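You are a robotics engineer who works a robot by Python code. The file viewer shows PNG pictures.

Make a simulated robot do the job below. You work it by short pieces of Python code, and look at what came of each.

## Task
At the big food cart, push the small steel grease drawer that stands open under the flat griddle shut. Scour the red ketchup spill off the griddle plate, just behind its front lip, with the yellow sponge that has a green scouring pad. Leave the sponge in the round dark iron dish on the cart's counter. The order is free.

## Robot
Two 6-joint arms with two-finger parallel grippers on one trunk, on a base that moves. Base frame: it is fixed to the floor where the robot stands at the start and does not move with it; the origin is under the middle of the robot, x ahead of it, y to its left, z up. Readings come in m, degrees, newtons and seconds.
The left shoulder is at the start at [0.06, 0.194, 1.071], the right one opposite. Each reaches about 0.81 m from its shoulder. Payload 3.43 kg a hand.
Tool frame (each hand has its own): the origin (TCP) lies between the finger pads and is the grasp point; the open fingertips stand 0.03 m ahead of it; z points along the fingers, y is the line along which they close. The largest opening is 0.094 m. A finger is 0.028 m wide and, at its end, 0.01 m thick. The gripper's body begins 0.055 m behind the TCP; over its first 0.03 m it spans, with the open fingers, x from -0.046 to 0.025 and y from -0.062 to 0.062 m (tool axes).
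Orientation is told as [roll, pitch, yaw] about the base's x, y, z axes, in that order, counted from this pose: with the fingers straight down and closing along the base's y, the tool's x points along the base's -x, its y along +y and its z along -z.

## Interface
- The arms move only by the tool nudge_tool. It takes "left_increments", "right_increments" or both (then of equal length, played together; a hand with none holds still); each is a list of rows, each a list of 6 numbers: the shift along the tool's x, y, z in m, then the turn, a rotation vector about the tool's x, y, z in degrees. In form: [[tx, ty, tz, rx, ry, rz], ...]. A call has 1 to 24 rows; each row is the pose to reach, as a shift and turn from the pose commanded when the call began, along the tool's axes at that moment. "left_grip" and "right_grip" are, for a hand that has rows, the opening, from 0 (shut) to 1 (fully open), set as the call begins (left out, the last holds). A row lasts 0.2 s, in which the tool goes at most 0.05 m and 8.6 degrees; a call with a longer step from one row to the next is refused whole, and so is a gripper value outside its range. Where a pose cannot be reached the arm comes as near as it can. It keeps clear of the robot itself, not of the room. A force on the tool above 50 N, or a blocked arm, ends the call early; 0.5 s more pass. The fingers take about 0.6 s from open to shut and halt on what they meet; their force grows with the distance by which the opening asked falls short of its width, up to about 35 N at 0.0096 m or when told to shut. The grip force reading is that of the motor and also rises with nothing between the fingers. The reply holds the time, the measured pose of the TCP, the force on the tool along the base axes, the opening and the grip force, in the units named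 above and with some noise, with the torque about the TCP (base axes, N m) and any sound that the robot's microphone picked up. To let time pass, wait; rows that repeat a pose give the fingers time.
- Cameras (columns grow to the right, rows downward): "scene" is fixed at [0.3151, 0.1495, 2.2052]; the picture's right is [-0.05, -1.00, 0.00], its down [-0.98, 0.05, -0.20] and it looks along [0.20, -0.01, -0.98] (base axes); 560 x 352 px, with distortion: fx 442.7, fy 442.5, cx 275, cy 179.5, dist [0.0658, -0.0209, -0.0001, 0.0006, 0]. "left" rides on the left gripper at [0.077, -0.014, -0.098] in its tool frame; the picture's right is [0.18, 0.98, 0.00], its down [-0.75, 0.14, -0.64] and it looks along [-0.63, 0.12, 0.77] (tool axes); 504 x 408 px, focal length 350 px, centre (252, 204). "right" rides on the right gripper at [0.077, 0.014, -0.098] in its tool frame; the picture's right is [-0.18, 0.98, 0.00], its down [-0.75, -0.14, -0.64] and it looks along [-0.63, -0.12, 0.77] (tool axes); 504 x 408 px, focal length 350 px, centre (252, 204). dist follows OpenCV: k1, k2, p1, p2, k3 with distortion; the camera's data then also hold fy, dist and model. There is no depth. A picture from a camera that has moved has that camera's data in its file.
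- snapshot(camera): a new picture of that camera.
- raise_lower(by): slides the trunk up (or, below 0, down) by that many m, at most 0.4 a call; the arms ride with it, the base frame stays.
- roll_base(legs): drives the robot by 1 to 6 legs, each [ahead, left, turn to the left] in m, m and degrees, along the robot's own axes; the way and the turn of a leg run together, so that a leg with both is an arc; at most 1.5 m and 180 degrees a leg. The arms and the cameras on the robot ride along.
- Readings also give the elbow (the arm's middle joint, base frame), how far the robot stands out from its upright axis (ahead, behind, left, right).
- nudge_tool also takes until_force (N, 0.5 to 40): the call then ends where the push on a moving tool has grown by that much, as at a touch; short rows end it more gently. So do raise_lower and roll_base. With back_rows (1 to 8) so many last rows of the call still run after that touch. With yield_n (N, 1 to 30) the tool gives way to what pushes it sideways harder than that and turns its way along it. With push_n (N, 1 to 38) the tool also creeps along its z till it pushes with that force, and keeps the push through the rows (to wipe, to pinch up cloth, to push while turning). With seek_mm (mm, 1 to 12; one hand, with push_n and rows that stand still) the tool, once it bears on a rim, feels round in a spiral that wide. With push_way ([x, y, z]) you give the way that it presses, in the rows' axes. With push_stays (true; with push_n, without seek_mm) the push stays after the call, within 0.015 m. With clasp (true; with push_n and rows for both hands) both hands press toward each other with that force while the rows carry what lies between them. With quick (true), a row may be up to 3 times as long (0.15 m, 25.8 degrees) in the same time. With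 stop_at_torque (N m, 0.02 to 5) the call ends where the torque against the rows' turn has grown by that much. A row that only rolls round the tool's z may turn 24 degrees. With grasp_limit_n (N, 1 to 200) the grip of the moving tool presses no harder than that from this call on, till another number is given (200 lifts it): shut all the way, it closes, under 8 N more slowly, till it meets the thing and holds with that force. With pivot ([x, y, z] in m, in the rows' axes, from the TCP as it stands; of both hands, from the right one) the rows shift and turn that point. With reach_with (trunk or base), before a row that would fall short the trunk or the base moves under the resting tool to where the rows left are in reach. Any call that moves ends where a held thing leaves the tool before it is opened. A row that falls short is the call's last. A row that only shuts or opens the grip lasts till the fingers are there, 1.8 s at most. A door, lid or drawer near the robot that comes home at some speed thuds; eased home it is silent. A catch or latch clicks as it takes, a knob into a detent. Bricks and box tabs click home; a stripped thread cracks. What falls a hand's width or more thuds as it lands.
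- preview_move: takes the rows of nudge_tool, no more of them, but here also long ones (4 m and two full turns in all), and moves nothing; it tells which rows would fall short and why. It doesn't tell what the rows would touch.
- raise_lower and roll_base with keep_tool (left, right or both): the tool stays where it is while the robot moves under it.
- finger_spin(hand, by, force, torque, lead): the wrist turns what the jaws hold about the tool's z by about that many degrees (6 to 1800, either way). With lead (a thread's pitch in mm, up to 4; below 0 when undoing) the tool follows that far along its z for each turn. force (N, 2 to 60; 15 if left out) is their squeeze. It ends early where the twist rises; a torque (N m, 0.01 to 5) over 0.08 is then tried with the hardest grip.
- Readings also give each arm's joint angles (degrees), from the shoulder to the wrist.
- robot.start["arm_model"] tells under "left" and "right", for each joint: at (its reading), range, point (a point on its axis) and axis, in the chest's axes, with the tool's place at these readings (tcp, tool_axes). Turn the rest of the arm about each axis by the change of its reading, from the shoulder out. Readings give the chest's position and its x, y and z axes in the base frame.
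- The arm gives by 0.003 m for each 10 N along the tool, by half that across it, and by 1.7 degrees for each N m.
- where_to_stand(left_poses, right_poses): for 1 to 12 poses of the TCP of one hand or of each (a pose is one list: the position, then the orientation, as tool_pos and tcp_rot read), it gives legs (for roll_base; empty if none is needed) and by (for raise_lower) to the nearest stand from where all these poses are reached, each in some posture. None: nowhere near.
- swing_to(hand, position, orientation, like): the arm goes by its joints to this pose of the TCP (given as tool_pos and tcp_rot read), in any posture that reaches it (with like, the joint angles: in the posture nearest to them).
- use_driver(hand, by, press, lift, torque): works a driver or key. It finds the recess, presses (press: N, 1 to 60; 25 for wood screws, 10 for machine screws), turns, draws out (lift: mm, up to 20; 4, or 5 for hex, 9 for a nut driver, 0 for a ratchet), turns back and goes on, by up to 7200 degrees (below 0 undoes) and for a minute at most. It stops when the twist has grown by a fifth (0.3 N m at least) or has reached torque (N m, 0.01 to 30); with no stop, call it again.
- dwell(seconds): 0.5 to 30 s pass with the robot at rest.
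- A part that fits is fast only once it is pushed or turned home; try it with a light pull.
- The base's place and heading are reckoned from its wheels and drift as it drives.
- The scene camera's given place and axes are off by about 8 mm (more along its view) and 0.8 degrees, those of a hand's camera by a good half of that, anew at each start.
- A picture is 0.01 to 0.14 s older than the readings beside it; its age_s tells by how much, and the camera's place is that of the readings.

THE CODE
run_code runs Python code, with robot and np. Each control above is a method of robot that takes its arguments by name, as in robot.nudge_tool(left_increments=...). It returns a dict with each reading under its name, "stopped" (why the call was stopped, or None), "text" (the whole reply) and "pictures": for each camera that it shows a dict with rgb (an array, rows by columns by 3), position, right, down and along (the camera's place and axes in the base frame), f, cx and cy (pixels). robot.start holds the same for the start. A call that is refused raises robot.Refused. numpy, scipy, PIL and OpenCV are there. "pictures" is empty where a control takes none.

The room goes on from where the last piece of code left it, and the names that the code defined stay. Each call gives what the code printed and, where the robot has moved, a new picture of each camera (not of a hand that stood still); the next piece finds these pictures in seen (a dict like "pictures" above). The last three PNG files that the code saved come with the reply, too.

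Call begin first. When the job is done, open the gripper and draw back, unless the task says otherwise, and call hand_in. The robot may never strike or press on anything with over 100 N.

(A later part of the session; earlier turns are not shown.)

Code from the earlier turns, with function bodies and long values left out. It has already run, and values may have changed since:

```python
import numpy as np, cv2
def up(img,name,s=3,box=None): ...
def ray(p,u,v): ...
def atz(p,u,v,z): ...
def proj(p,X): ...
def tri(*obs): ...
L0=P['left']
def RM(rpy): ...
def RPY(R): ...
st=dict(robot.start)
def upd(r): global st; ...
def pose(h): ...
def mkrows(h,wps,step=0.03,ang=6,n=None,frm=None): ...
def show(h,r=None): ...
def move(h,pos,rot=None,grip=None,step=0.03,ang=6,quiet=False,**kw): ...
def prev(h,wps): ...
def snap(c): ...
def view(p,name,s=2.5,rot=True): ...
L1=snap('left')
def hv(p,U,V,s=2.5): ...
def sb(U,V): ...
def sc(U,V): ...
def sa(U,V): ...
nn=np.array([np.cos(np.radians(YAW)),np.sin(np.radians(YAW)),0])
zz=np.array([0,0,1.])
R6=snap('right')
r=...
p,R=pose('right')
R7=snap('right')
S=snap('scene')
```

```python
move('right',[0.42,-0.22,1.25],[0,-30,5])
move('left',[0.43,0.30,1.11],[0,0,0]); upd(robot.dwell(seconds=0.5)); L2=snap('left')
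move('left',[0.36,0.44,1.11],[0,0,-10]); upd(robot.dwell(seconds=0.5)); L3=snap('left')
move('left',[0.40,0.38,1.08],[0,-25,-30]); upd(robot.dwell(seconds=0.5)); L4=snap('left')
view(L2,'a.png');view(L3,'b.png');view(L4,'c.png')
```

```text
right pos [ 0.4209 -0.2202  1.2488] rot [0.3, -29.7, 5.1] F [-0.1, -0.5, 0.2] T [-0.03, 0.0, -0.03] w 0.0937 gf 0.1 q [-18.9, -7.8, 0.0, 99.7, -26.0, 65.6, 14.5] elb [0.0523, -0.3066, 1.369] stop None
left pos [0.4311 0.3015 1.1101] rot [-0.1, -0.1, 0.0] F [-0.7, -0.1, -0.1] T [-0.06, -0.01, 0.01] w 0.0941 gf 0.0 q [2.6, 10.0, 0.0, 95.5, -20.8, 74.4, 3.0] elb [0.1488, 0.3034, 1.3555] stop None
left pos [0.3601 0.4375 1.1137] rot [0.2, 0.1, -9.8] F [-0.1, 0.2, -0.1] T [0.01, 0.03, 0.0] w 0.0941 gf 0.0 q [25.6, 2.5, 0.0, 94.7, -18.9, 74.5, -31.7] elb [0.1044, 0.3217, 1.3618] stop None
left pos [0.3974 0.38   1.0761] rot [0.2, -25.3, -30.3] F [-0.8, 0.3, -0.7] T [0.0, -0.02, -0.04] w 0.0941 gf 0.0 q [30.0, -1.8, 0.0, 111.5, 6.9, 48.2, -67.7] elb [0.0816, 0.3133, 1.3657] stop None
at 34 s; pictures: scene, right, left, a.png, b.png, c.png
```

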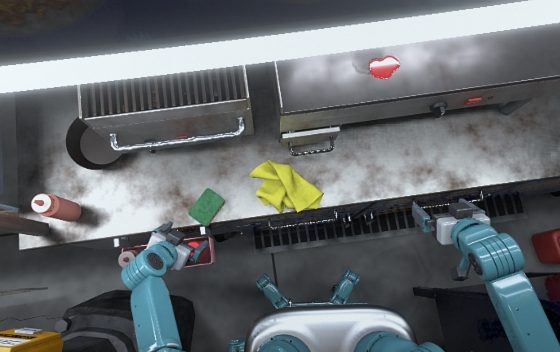

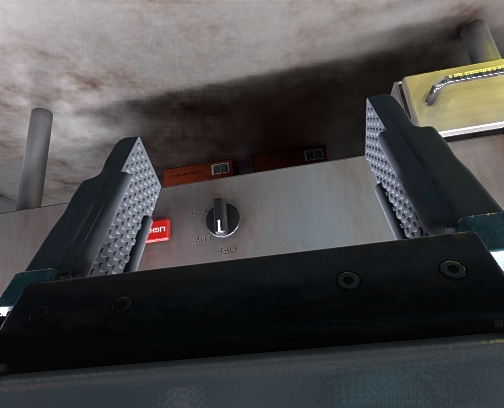

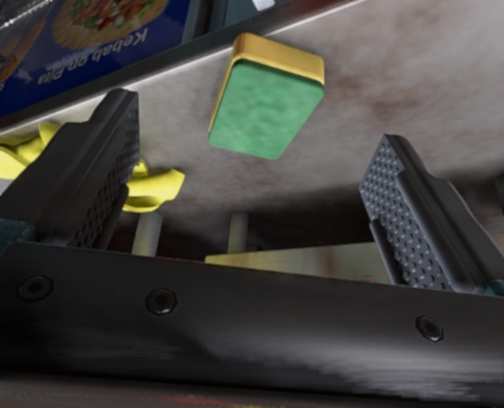

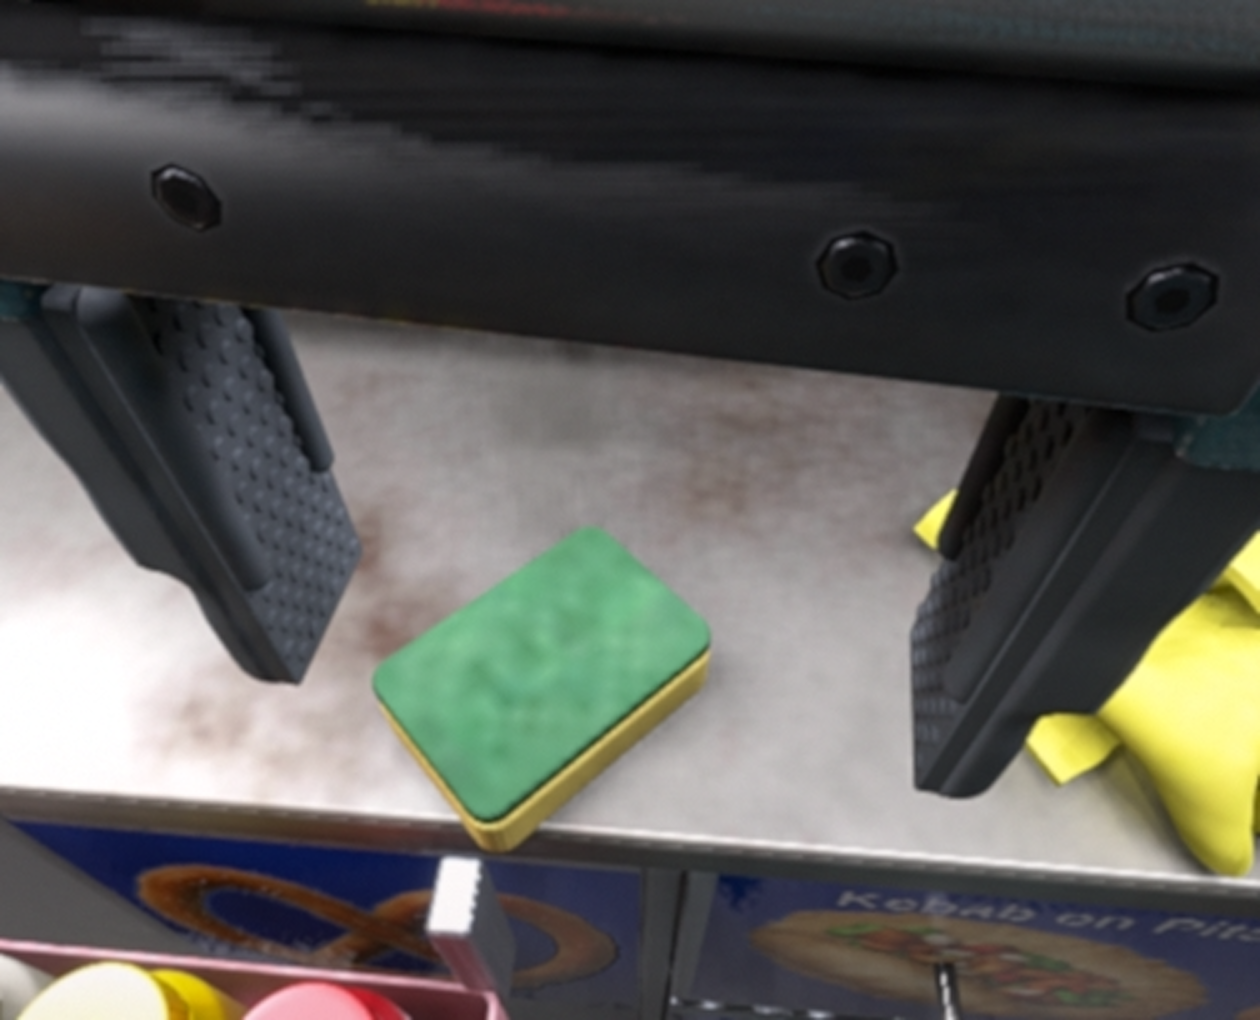

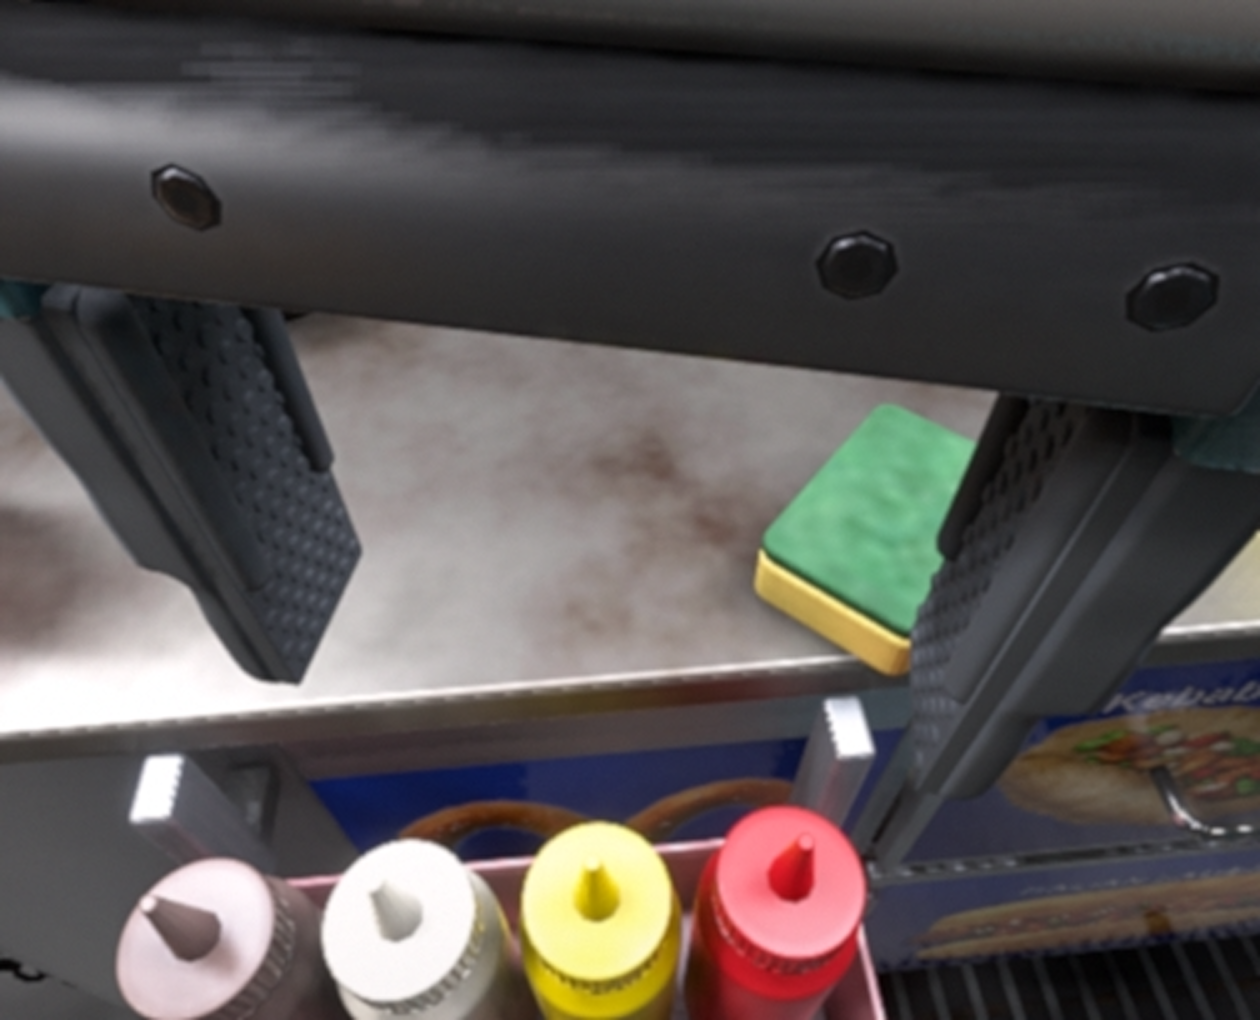

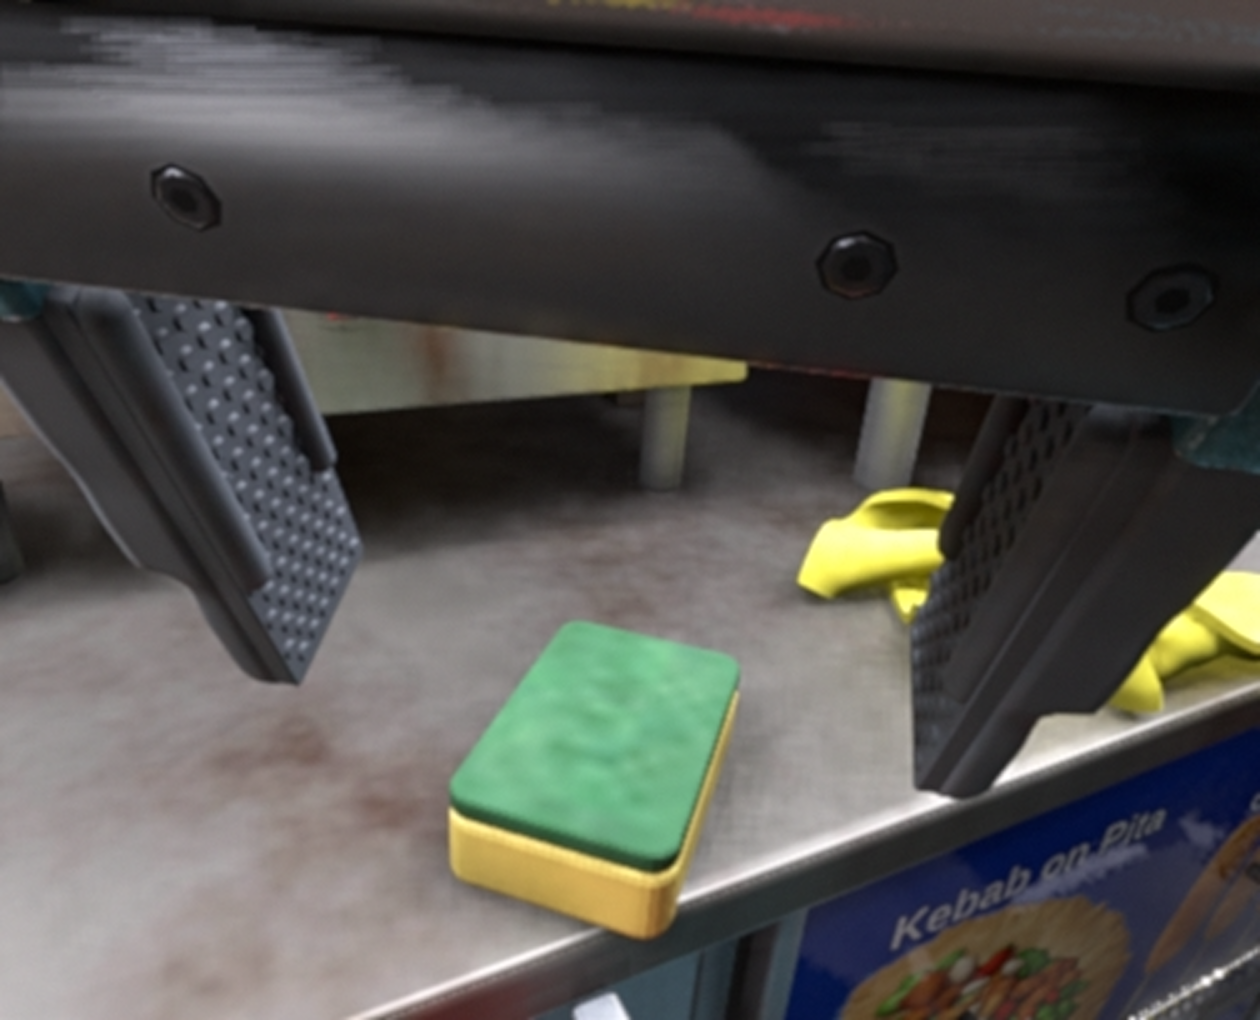

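```python
print('far',tri(hv(L1,735,690),hv(L2,590,528),hv(L3,886,405),hv(L4,573,623),(L0,188,257)))
print('left',tri(hv(L1,514,888),hv(L2,375,683),hv(L3,765,538),hv(L4,452,790),(L0,316,167)))
print('right',tri(hv(L1,885,830),hv(L2,710,637),hv(L4,737,661)))
print('near',tri(hv(L2,485,815),hv(L4,665,858),(L0,228,73)))
print('near bottom',tri(hv(L2,497,851),hv(L4,655,936),hv(L3,895,673),(L0,231,51)))
print('left bottom',tri(hv(L3,757,592),hv(L4,452,868)))
print('bracket top',tri(hv(L2,455,897),hv(L3,847,728),(L0,266,22)))
S=seen['scene']
print('red tip',tri(hv(L3,806,838),(S,198,250)))
print('pink tip',tri(hv(L3,149,903),sc(622,1195)))
print('white tip',tri(hv(L3,378,885),sc(768,1175)))
```

```text
far (array([0.5446, 0.337 , 0.9624]), [0.0006, 0.0015, 0.0009, 0.0017, 0.001])
left (array([0.473 , 0.3917, 0.9617]), [0.0015, 0.0028, 0.0029, 0.0028, 0.0008])
right (array([0.5081, 0.2894, 0.961 ]), [0.001, 0.0015, 0.0021])
near (array([0.4385, 0.3452, 0.958 ]), [0.0009, 0.0017, 0.001])
near bottom (array([0.4384, 0.345 , 0.9305]), [0.0016, 0.0018, 0.0012, 0.001])
left bottom (array([0.4653, 0.3948, 0.9437]), [0.0012, 0.0012])
bracket top (array([0.4279, 0.3589, 0.9082]), [0.0011, 0.0011, 0.0001])
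red tip (array([0.3876, 0.3739, 0.8975]), [0.0053, 0.0053])
pink tip (array([0.3649, 0.5834, 0.9221]), [0.0077, 0.0077])
white tip (array([0.3767, 0.5239, 0.8875]), [0.0049, 0.0049])
at 34 s; pictures: none, as the robot has not moved
```

```python
move('left',[0.45,0.50,1.2],[0,-15,20]); upd(robot.dwell(seconds=0.5)); L5=snap('left')
prev('left',[([0.52,0.58,1.2],[0,-10,10])])
move('left',[0.50,0.58,1.2],[0,-10,10]); upd(robot.dwell(seconds=0.5)); L6=snap('left')
view(L5,'a.png');view(L6,'b.png')
prev('right',[([0.45,-0.16,1.42],[0,-35,5]),([0.52,-0.14,1.42],[0,-35,5])])
```

```text
left pos [0.4529 0.498  1.2016] rot [0.0, -14.6, 20.0] F [0.2, -0.9, -0.1] T [0.03, 0.03, -0.01] w 0.0941 gf 0.1 q [24.4, 15.0, 0.0, 60.2, -16.3, 81.5, -7.8] elb [0.166, 0.3446, 1.3351] stop None
left hand would fall short: row 7, 8, 9, 10, 11, 12 (row 7: the arm is stretched; short by 0.011 m and 1.0 degrees; no clear posture reaches the last pose from here; it does with the base 0.2 m ahead and 0.0 to the left; it does with the tool turned by [24.0, -17.0, 4.0] degrees about the base axes; with reach_with the robot looks for a place from which the rows are in reach)
left pos [0.4786 0.5438 1.2007] rot [0.1, -12.2, 14.6] F [0.6, 0.7, 1.6] T [0.03, 0.03, 0.01] w 0.0941 gf 0.1 q [28.6, 39.0, 0.0, 13.4, -14.5, 105.1, -22.7] elb [0.2593, 0.3739, 1.2469] stop None
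right hand would fall short: row 10, 11, 12 (row 10: the arm is stretched; short by 0.008 m and 0.0 degrees; the last pose is in reach with the trunk moved by 0.05 m; with reach_with the robot looks for a place from which the rows are in reach)
at 39 s; pictures: scene, left, a.png, b.png
```

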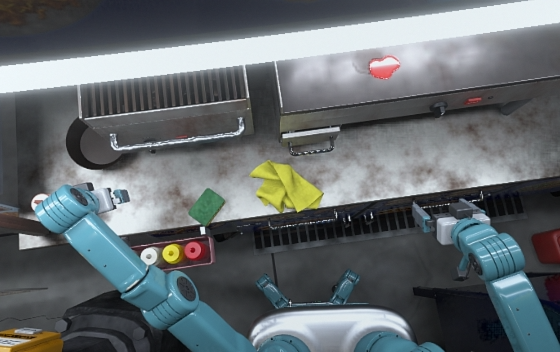

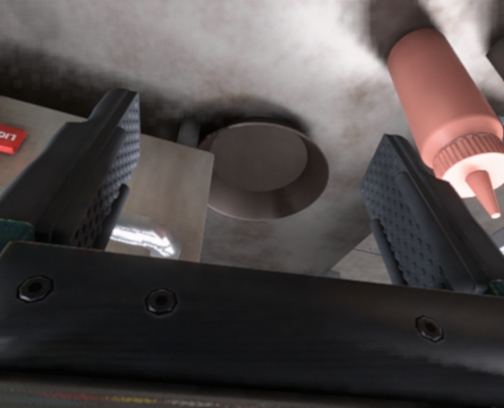

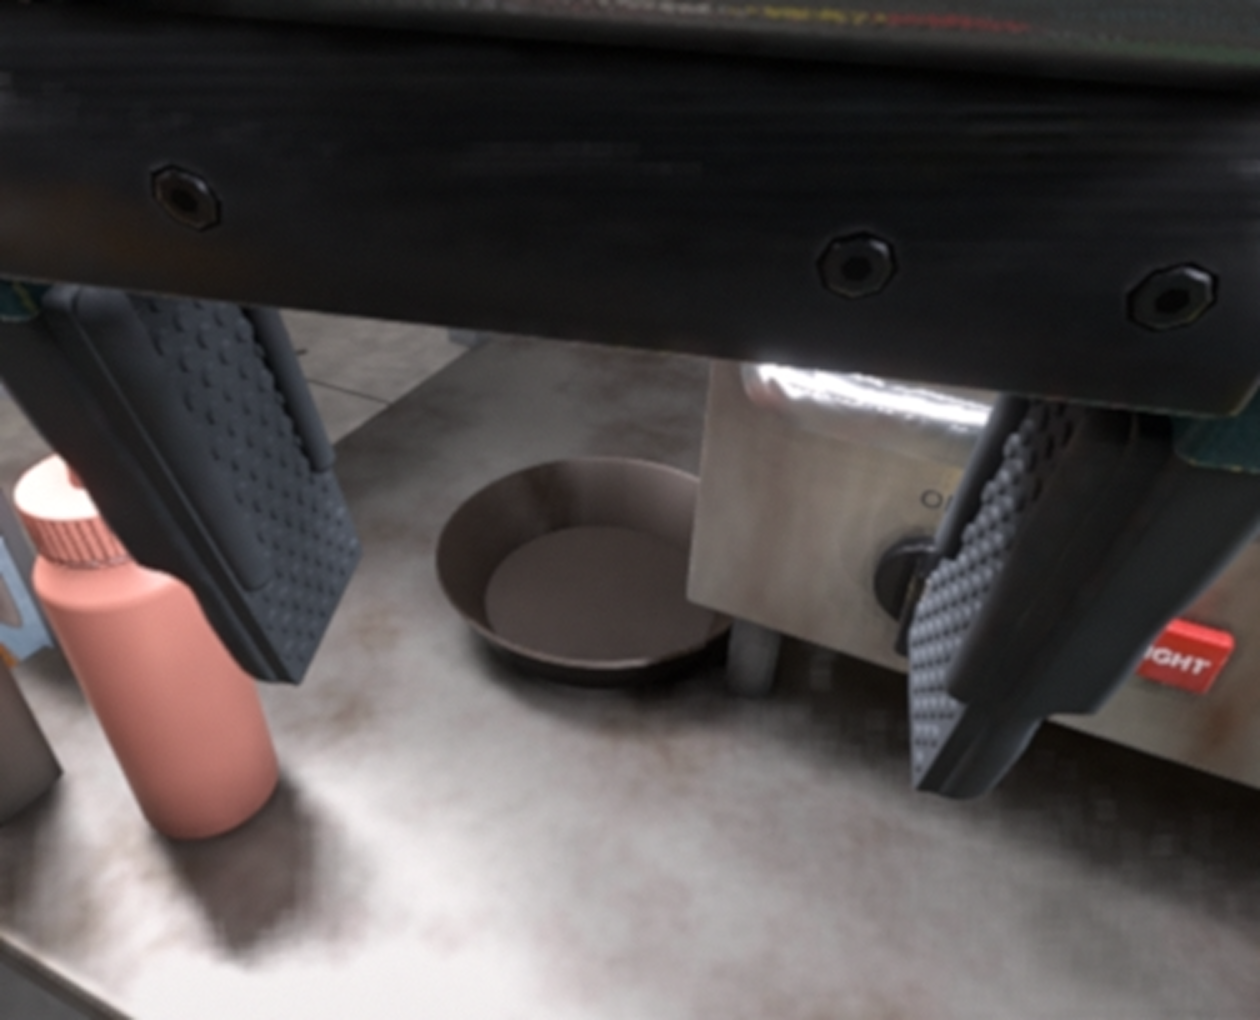

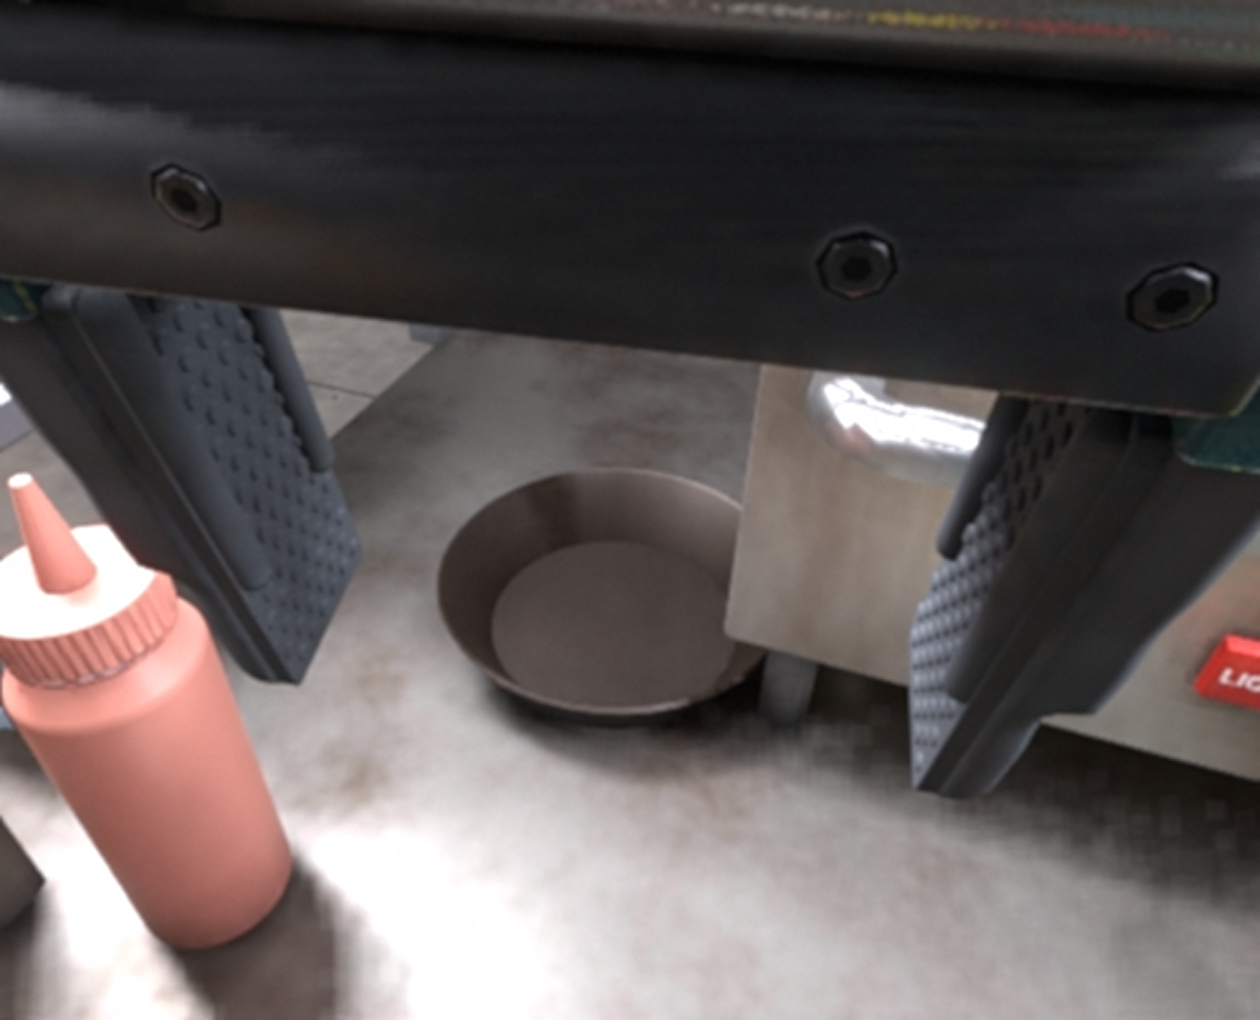

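```python
print(st['text'])
move('left',[0.44,0.46,1.19],[0,-20,10]); upd(robot.dwell(seconds=0.5)); show('left')
from scipy.optimize import least_squares
def fitcirc(obs,x0):
    def f(x): return [np.hypot(*(atz(p,u,v,x[2])[:2]-x[:2]))-x[3] for p,u,v in obs]
    s=least_squares(f,x0); return s.x,np.abs(s.fun).max()
rim=[hv(L5,*a) for a in [(436,560),(470,500),(600,458),(690,475),(480,630),(600,667),(700,645)]]+[hv(L6,*a) for a in [(439,590),(490,503),(620,468),(730,500),(490,675),(620,713),(730,682)]]+[sc(*a) for a in [(276,490),(310,385),(330,605),(450,658),(560,630)]]
bot=[hv(L5,*a) for a in [(486,600),(520,545),(600,526),(680,545),(520,645)]]+[hv(L6,*a) for a in [(492,620),(530,563),(615,541),(700,570),(530,683),(720,675)]]+[sc(*a) for a in [(360,510),(385,425),(400,598),(480,627),(570,595)]]
print('rim',fitcirc(rim,[0.7,0.65,0.97,0.09])); print('bot',fitcirc(bot,[0.7,0.65,0.93,0.07]))
print('grill BL corner',tri(hv(L5,688,599),hv(L6,726,636)))
print('grill BL w/ scene edge', [atz(*hv(L6,726,636),z) for z in (1.0,1.02,1.04)],[atz(*sc(435,412),z) for z in (1.15,1.2,1.25)],[atz(*sc(360,350),z) for z in (1.25,1.3,1.33)])
print('handle root',tri(hv(L6,835,390),sc(560,450)))
print('bottle tip',tri(hv(L6,20,482),sc(90,850)))
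print('bottle base',atz(*hv(L6,215,880),0.93),atz(*hv(L5,205,780),0.93))
```

```text
clock: 38.5
left_tool_pos: [0.4787, 0.5439, 1.2007]
left_tcp_rot: [0.1, -12.2, 14.6]
left_contact_force: [0.0, -0.2, 0.3]
left_mean force: [0.17, -0.32, -0.14]
left_ft_torque: [0.04, -0.01, 0.02]
left_width: 0.0941
left_finger_force: 0.1
left_joint angles: [28.6, 39.0, 0.0, 13.4, -14.5, 105.1, -22.7]
left_elbow: [0.2593, 0.3739, 1.2469]
right_tool_pos: [0.4214, -0.2202, 1.2498]
right_tcp_rot: [0.2, -29.8, 4.6]
right_contact_force: [-0.3, -0.4, 0.0]
right_mean force: [-0.13, -0.2, 0.12]
right_ft_torque: [-0.02, 0.01, 0.0]
right_width: 0.0937
right_finger_force: 0.1
right_joint angles: [-19.1, -7.7, 0.0, 99.7, -26.4, 65.6, 15.3]
right_elbow: [0.0547, -0.3044, 1.3725]
trunk travel left (down, up): [-0.5, 0.09]
robot x, y, heading: [-0.0001, -0.0002, -0.2]
stands out: [0.514, 0.308, 0.608, 0.376]
chest position: [0.0006, 0.001, 1.0713]
chest axes: [[1.0, 0.0, -0.0002], [0.0, 1.0, 0.0], [0.0002, 0.0, 1.0]]
left pos [0.4385 0.4614 1.1872] rot [-0.1, -20.1, 9.7] F [0.1, -0.6, -0.2] T [-0.01, -0.02, -0.04] w 0.0941 gf 0.1 q [23.5, 4.5, 0.0, 79.8, -13.0, 68.0, -15.6] elb [0.1154, 0.3242, 1.3576] stop None
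left pos [0.4383 0.4611 1.1874] rot [-0.1, -20.1, 9.7] F [-0.9, -0.7, -0.2] T [-0.02, 0.0, -0.02] w 0.0941 gf 0.1 q [23.5, 4.5, 0.0, 79.8, -12.9, 68.1, -15.6] elb [0.1154, 0.3242, 1.3576] stop None
rim (array([0.7108, 0.6477, 0.9615, 0.0928]), np.float64(0.010634778459682304))
bot (array([0.7119, 0.6497, 0.9251, 0.0664]), np.float64(0.006139204763748143))
grill BL corner (array([0.6508, 0.5702, 1.0035]), [0.0011, 0.0011])
grill BL w/ scene edge [array([0.6526, 0.5713, 1.    ]), array([0.6336, 0.5666, 1.02  ]), array([0.6146, 0.562 , 1.04  ])] [array([0.6818, 0.5827, 1.15  ]), array([0.6645, 0.5621, 1.2   ]), array([0.6471, 0.5416, 1.25  ])] [array([0.6725, 0.5697, 1.25  ]), array([0.6538, 0.5477, 1.3   ]), array([0.6426, 0.5345, 1.33  ])]
handle root (array([0.6748, 0.5473, 1.1168]), [0.0032, 0.0032])
bottle tip (array([0.5016, 0.7251, 1.132 ]), [0.0095, 0.0095])
bottle base [0.4933 0.7288 0.93  ] [0.4961 0.733  0.93  ]
at 41 s; pictures: scene, left
```

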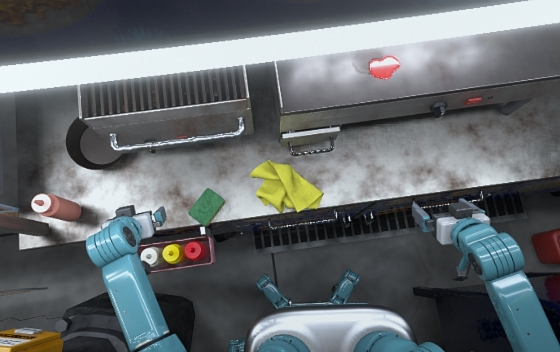

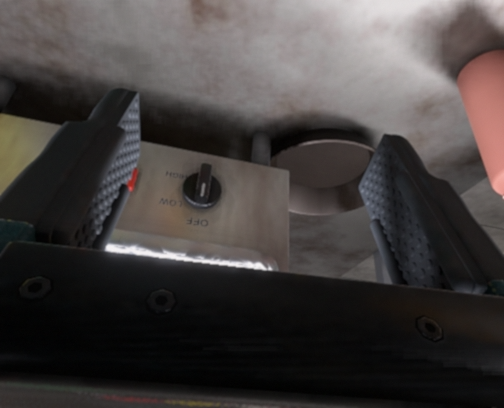

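```python
def greenmask(p):
    a=p['rgb'].astype(int); m=((a[...,1]-a[...,0]>25)&(a[...,1]-a[...,2]>12)).astype(np.uint8)
    n,l,s,_=cv2.connectedComponentsWithStats(m); k=1+np.argmax(s[1:,4]); return (l==k).astype(np.uint8)
for nm,p in [('L2',L2),('L4',L4),('S',S)]:
    m=greenmask(p); c=max(cv2.findContours(m,cv2.RETR_EXTERNAL,cv2.CHAIN_APPROX_NONE)[0],key=len)[:,0]
    X=np.array([atz(p,u,v,0.958)[:2] for u,v in c.astype(float)])
    print(nm,cv2.minAreaRect((X*1000).astype(np.float32)))
SC=np.array([0.491,0.341,0.0]); SY=-38.; sd=np.array([np.cos(np.radians(SY)),np.sin(np.radians(SY)),0])
Rg=RM([0,-40,SY]); pg=SC-sd*0.013+zz*0.97
r=prev('left',[(pg+zz*0.09-sd*0.02,Rg),(pg,Rg)])
if 'every row' in r['text']:
    move('left',pg+zz*0.07-sd*0.01,Rg,grip=1); upd(robot.dwell(seconds=0.5)); show('left'); L7=snap('left'); view(L7,'a.png')
```

```text
L2 ((491.8428955078125, 340.750244140625), (66.80000305175781, 96.755126953125), 52.17924499511719)
L4 ((495.1900939941406, 341.8192138671875), (66.62203979492188, 102.08489227294922), 51.884254455566406)
S ((502.0561218261719, 336.3868713378906), (64.67046356201172, 94.35916900634766), 51.462005615234375)
every row is in reach
left pos [0.4731 0.3547 1.0414] rot [0.2, -39.9, -37.9] F [-1.2, 0.3, 0.2] T [-0.01, 0.02, 0.02] w 0.0941 gf 0.1 q [30.5, 10.9, 0.0, 107.7, 31.7, 41.7, -94.2] elb [0.1405, 0.3446, 1.3412] stop None
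left pos [0.4732 0.3549 1.0415] rot [0.2, -39.9, -37.9] F [-0.4, -1.0, -0.7] T [0.0, 0.0, -0.02] w 0.0941 gf 0.0 q [30.5, 10.8, 0.0, 107.6, 31.6, 41.7, -94.1] elb [0.1405, 0.3446, 1.3412] stop None
at 44 s; pictures: scene, left, a.png
```

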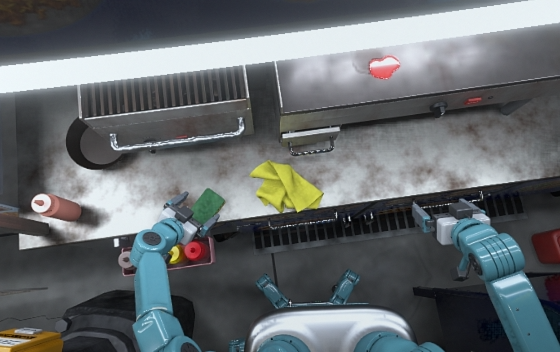

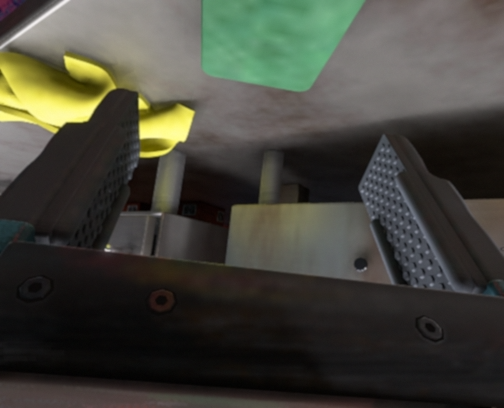

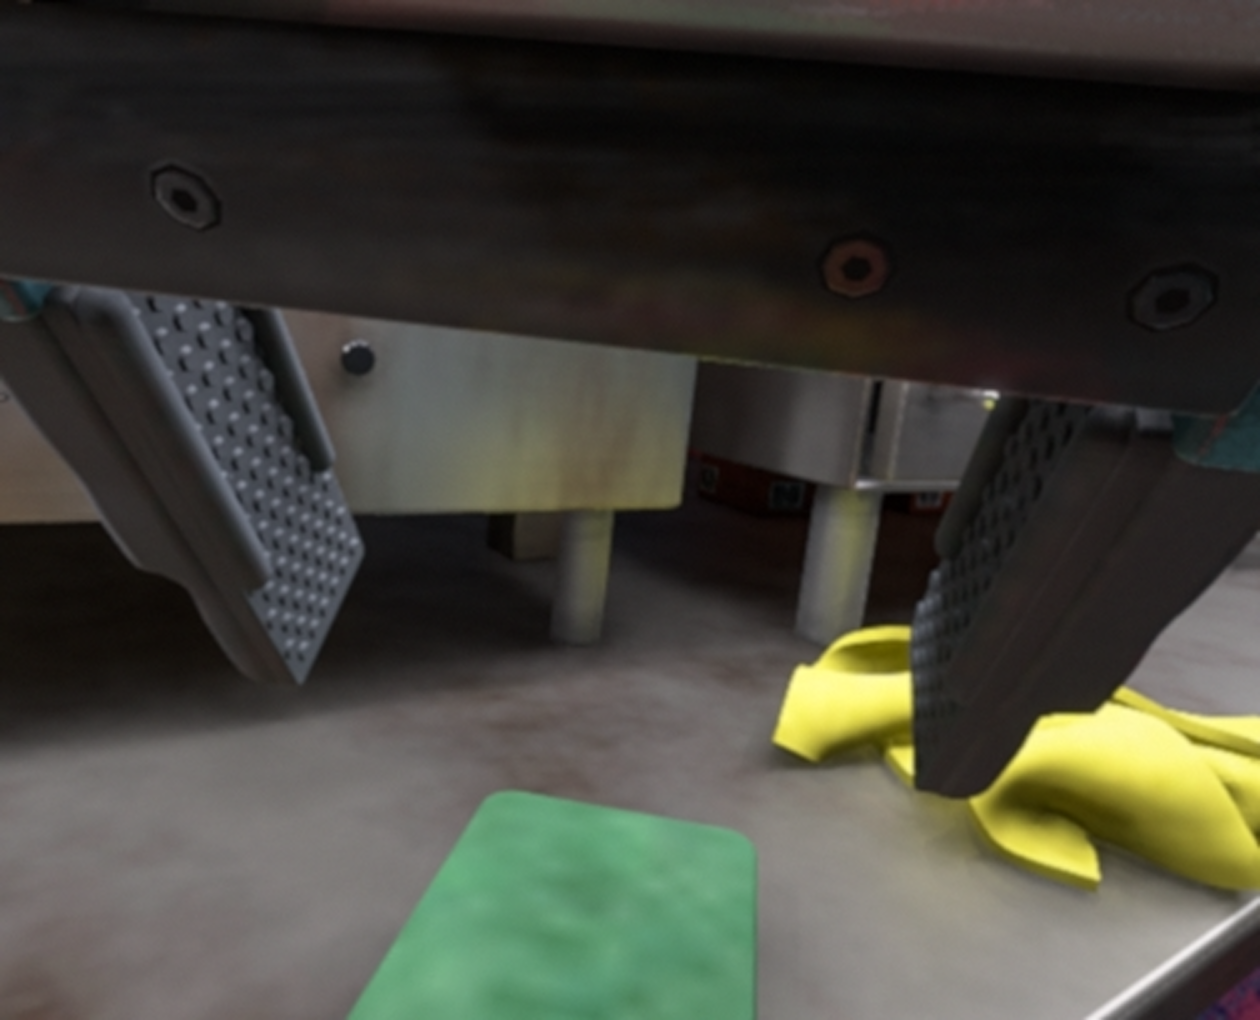

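```python
p,R=pose('left'); sl=np.array([-sd[1],sd[0],0])
for U,V in [(487,797),(350,1018),(755,838),(756,1018)]:
    X=atz(*hv(L7,U,V),0.959); print(((X-p)@sd).round(4),((X-p)@sl).round(4))
# fingertips in tool frame
for U,V in [(300,683),(363,550),(918,790),(913,635)]:
    o,d=ray(*hv(L7,U,V)); o=R.T@(o-p); d=R.T@d; print(o+d*(0.03-o[2])/d[2])
move('left',pg+zz*0.025,Rg,step=0.008,until_force=4); L8=snap('left'); view(L8,'a.png')
```

```text
0.0671 0.0337
-0.0056 0.0335
0.0712 -0.0308
0.0132 -0.0312
[0.0163 0.0511 0.03  ]
[-0.0118  0.0513  0.03  ]
[ 0.0159 -0.049   0.03  ]
[-0.012  -0.0488  0.03  ]
left pos [0.4795 0.3503 0.9947] rot [0.2, -40.0, -38.3] F [-0.4, 0.6, -0.1] T [-0.03, -0.03, -0.01] w 0.0941 gf 0.1 q [31.6, 16.6, 0.0, 109.9, 37.6, 36.0, -102.9] elb [0.1674, 0.3571, 1.3278] stop None
at 46 s; pictures: scene, left, a.png
```

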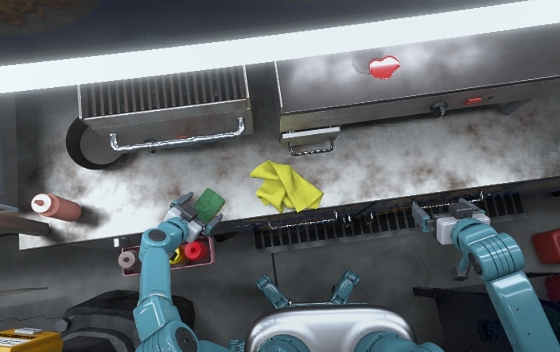

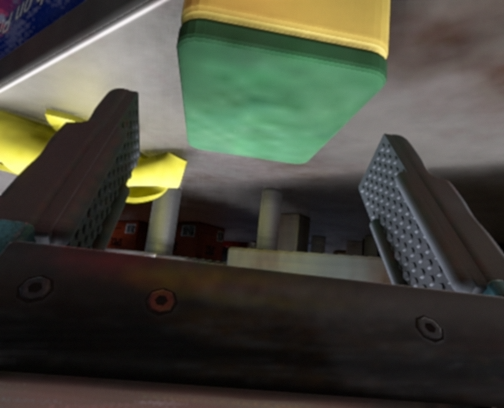

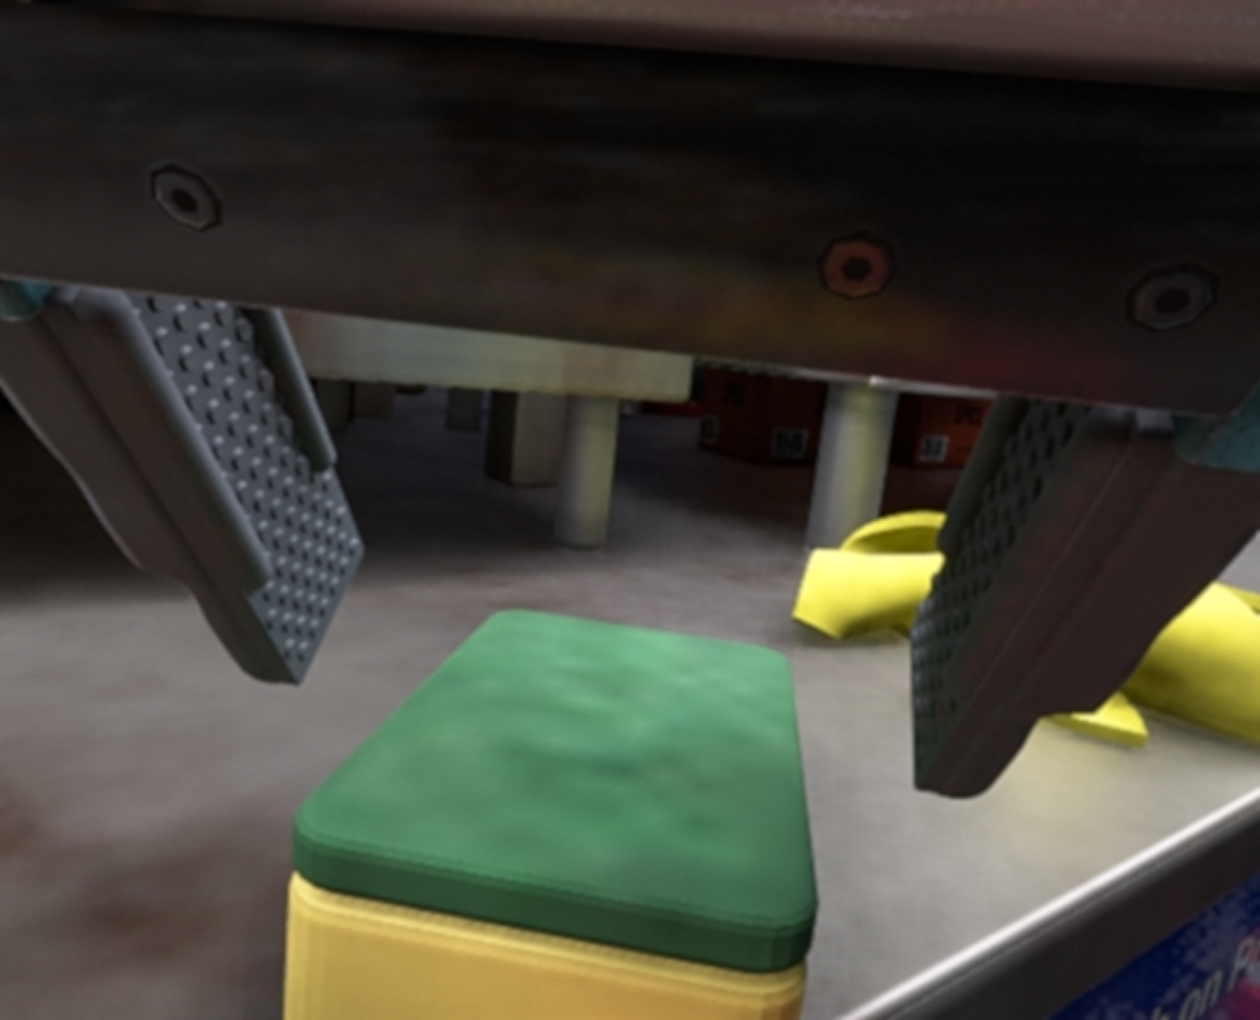

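```python
r=move('left',np.r_[pg[:2],0.948],Rg,step=0.002,until_force=3)
upd(robot.dwell(seconds=0.5)); show('left'); print(st['left_mean force'])
```

```text
left pos [0.4829 0.3482 0.9622] rot [-0.4, -40.3, -38.0] F [0.4, 0.7, 0.2] T [0.03, 0.01, 0.02] w 0.0941 gf 0.2 q [32.9, 20.7, 0.0, 110.8, 43.1, 33.2, -110.1] elb [0.1836, 0.3656, 1.3133] stop stopped in row 19 (left hand): the force on the tool changed by as much as was asked; the commanded pose now lies on the row's line, as far along as the tool got
left pos [0.4815 0.3487 0.9629] rot [-0.3, -40.3, -37.9] F [0.6, 0.7, 0.0] T [-0.01, 0.03, -0.03] w 0.0941 gf 0.1 q [33.0, 20.5, 0.0, 111.0, 43.0, 33.2, -110.2] elb [0.1836, 0.3668, 1.3134] stop None
[0.59, -0.13, 0.17]
at 51 s; pictures: scene, left
```

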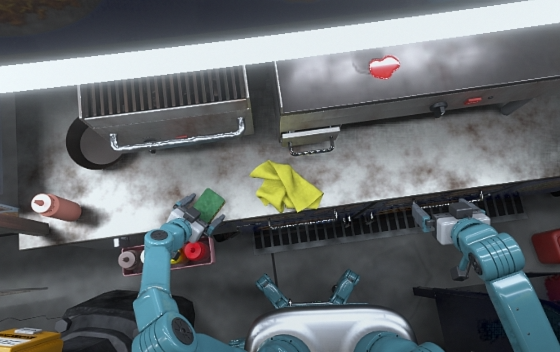

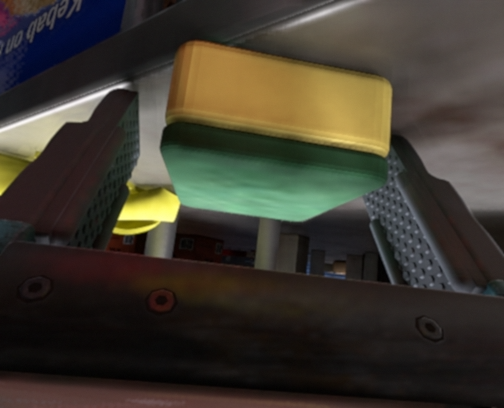

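```python
move('left',np.r_[pg[:2],0.9692],Rg,step=0.003)
r=upd(robot.nudge_tool(left_increments=[[0]*6]*6,left_grip=0.45)); show('left'); L9=snap('left'); view(L9,'a.png')
G_pose=pose('left')
```

```text
left pos [0.4806 0.3486 0.9681] rot [-0.2, -39.6, -38.0] F [-0.4, 0.2, -0.1] T [-0.02, 0.01, 0.0] w 0.0941 gf 0.0 q [32.3, 19.7, 0.0, 110.8, 40.7, 33.3, -107.2] elb [0.1798, 0.3629, 1.3164] stop None
left pos [0.4817 0.3486 0.9697] rot [-0.3, -39.7, -38.0] F [0.4, 0.4, 3.7] T [-0.03, 0.02, -0.01] w 0.0445 gf 7.6 q [32.3, 19.6, 0.0, 110.8, 40.7, 33.4, -107.2] elb [0.1784, 0.3672, 1.3194] stop None
at 53 s; pictures: scene, left, a.png
```

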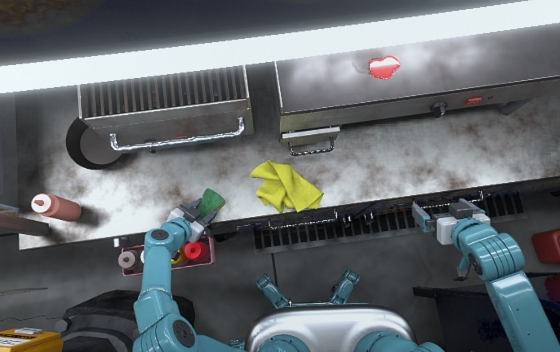

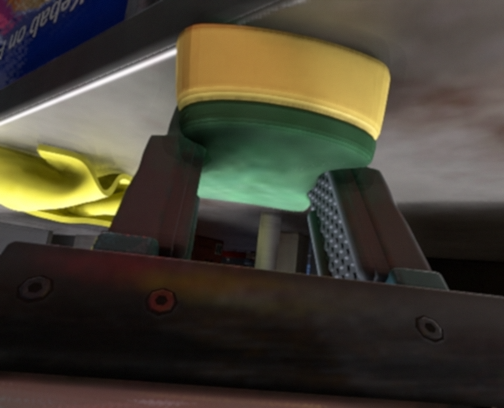

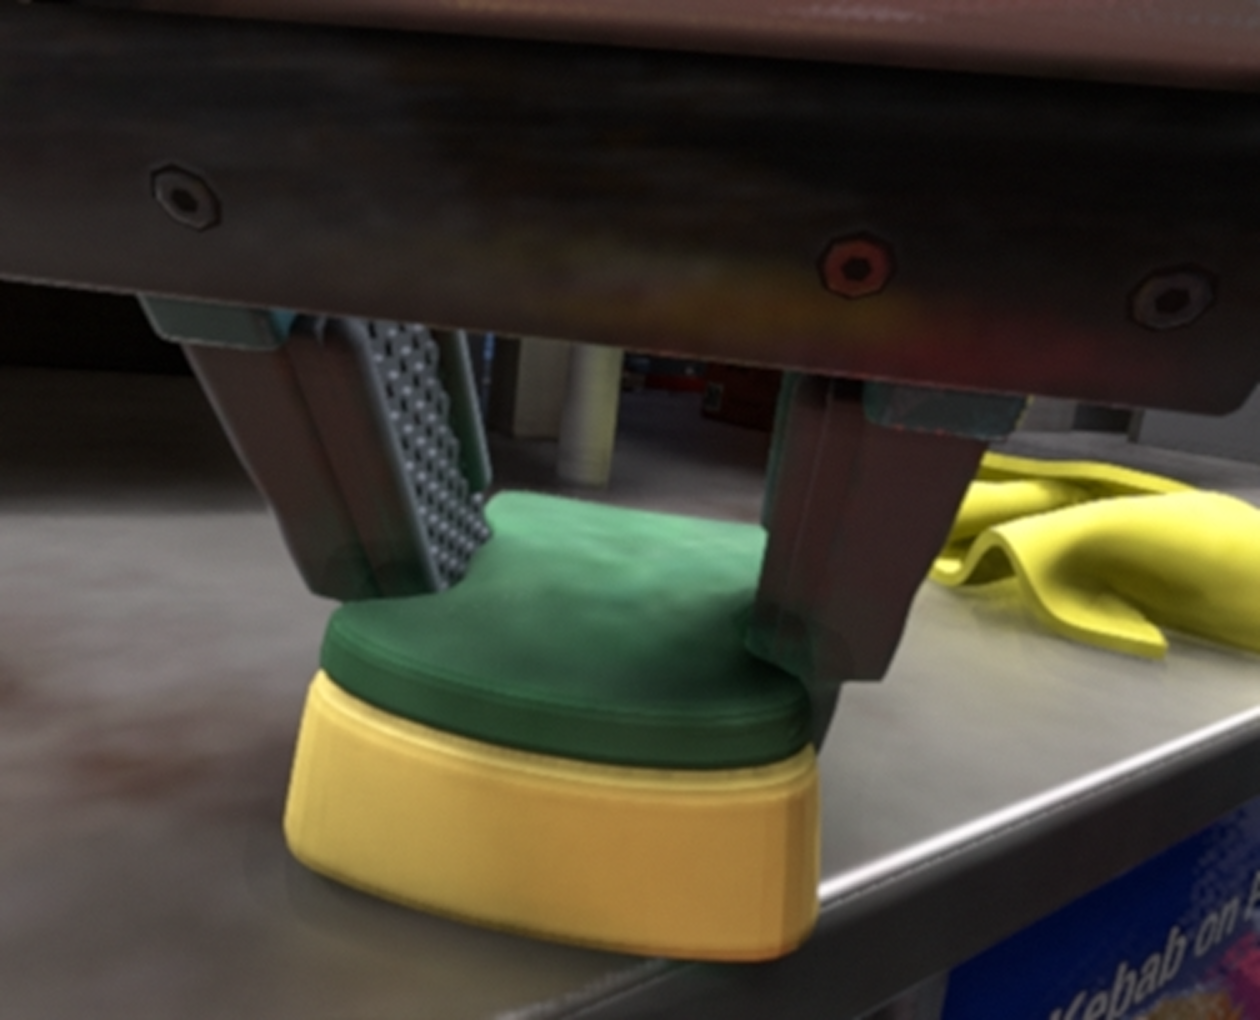

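```python
r=upd(robot.nudge_tool(left_increments=[[0]*6]*4,left_grip=0.33)); show('left'); L10=snap('left'); view(L10,'a.png')
p,R=pose('left')
move('left',p+zz*0.05,None,step=0.008); upd(robot.dwell(seconds=0.5)); show('left'); L11=snap('left'); view(L11,'b.png')
```

```text
left pos [0.4816 0.3486 0.9702] rot [-0.2, -39.8, -38.0] F [0.4, 0.1, 3.8] T [0.0, -0.03, 0.02] w 0.0335 gf 11.3 q [32.4, 19.5, 0.0, 110.9, 40.9, 33.4, -107.5] elb [0.1783, 0.3614, 1.316] stop None
left pos [0.4794 0.348  1.0182] rot [-0.3, -39.7, -38.0] F [-0.8, 0.1, -0.5] T [0.01, 0.02, 0.01] w 0.0332 gf 9.5 q [30.4, 14.0, 0.0, 108.4, 33.5, 38.8, -96.9] elb [0.1556, 0.3486, 1.3334] stop None
left pos [0.4792 0.3481 1.0181] rot [-0.3, -39.7, -38.0] F [-0.2, 0.1, -0.1] T [0.0, 0.02, 0.04] w 0.0332 gf 9.5 q [30.4, 13.9, 0.0, 108.5, 33.6, 38.8, -97.0] elb [0.1533, 0.3493, 1.3352] stop None
at 57 s; pictures: scene, left, a.png, b.png
```

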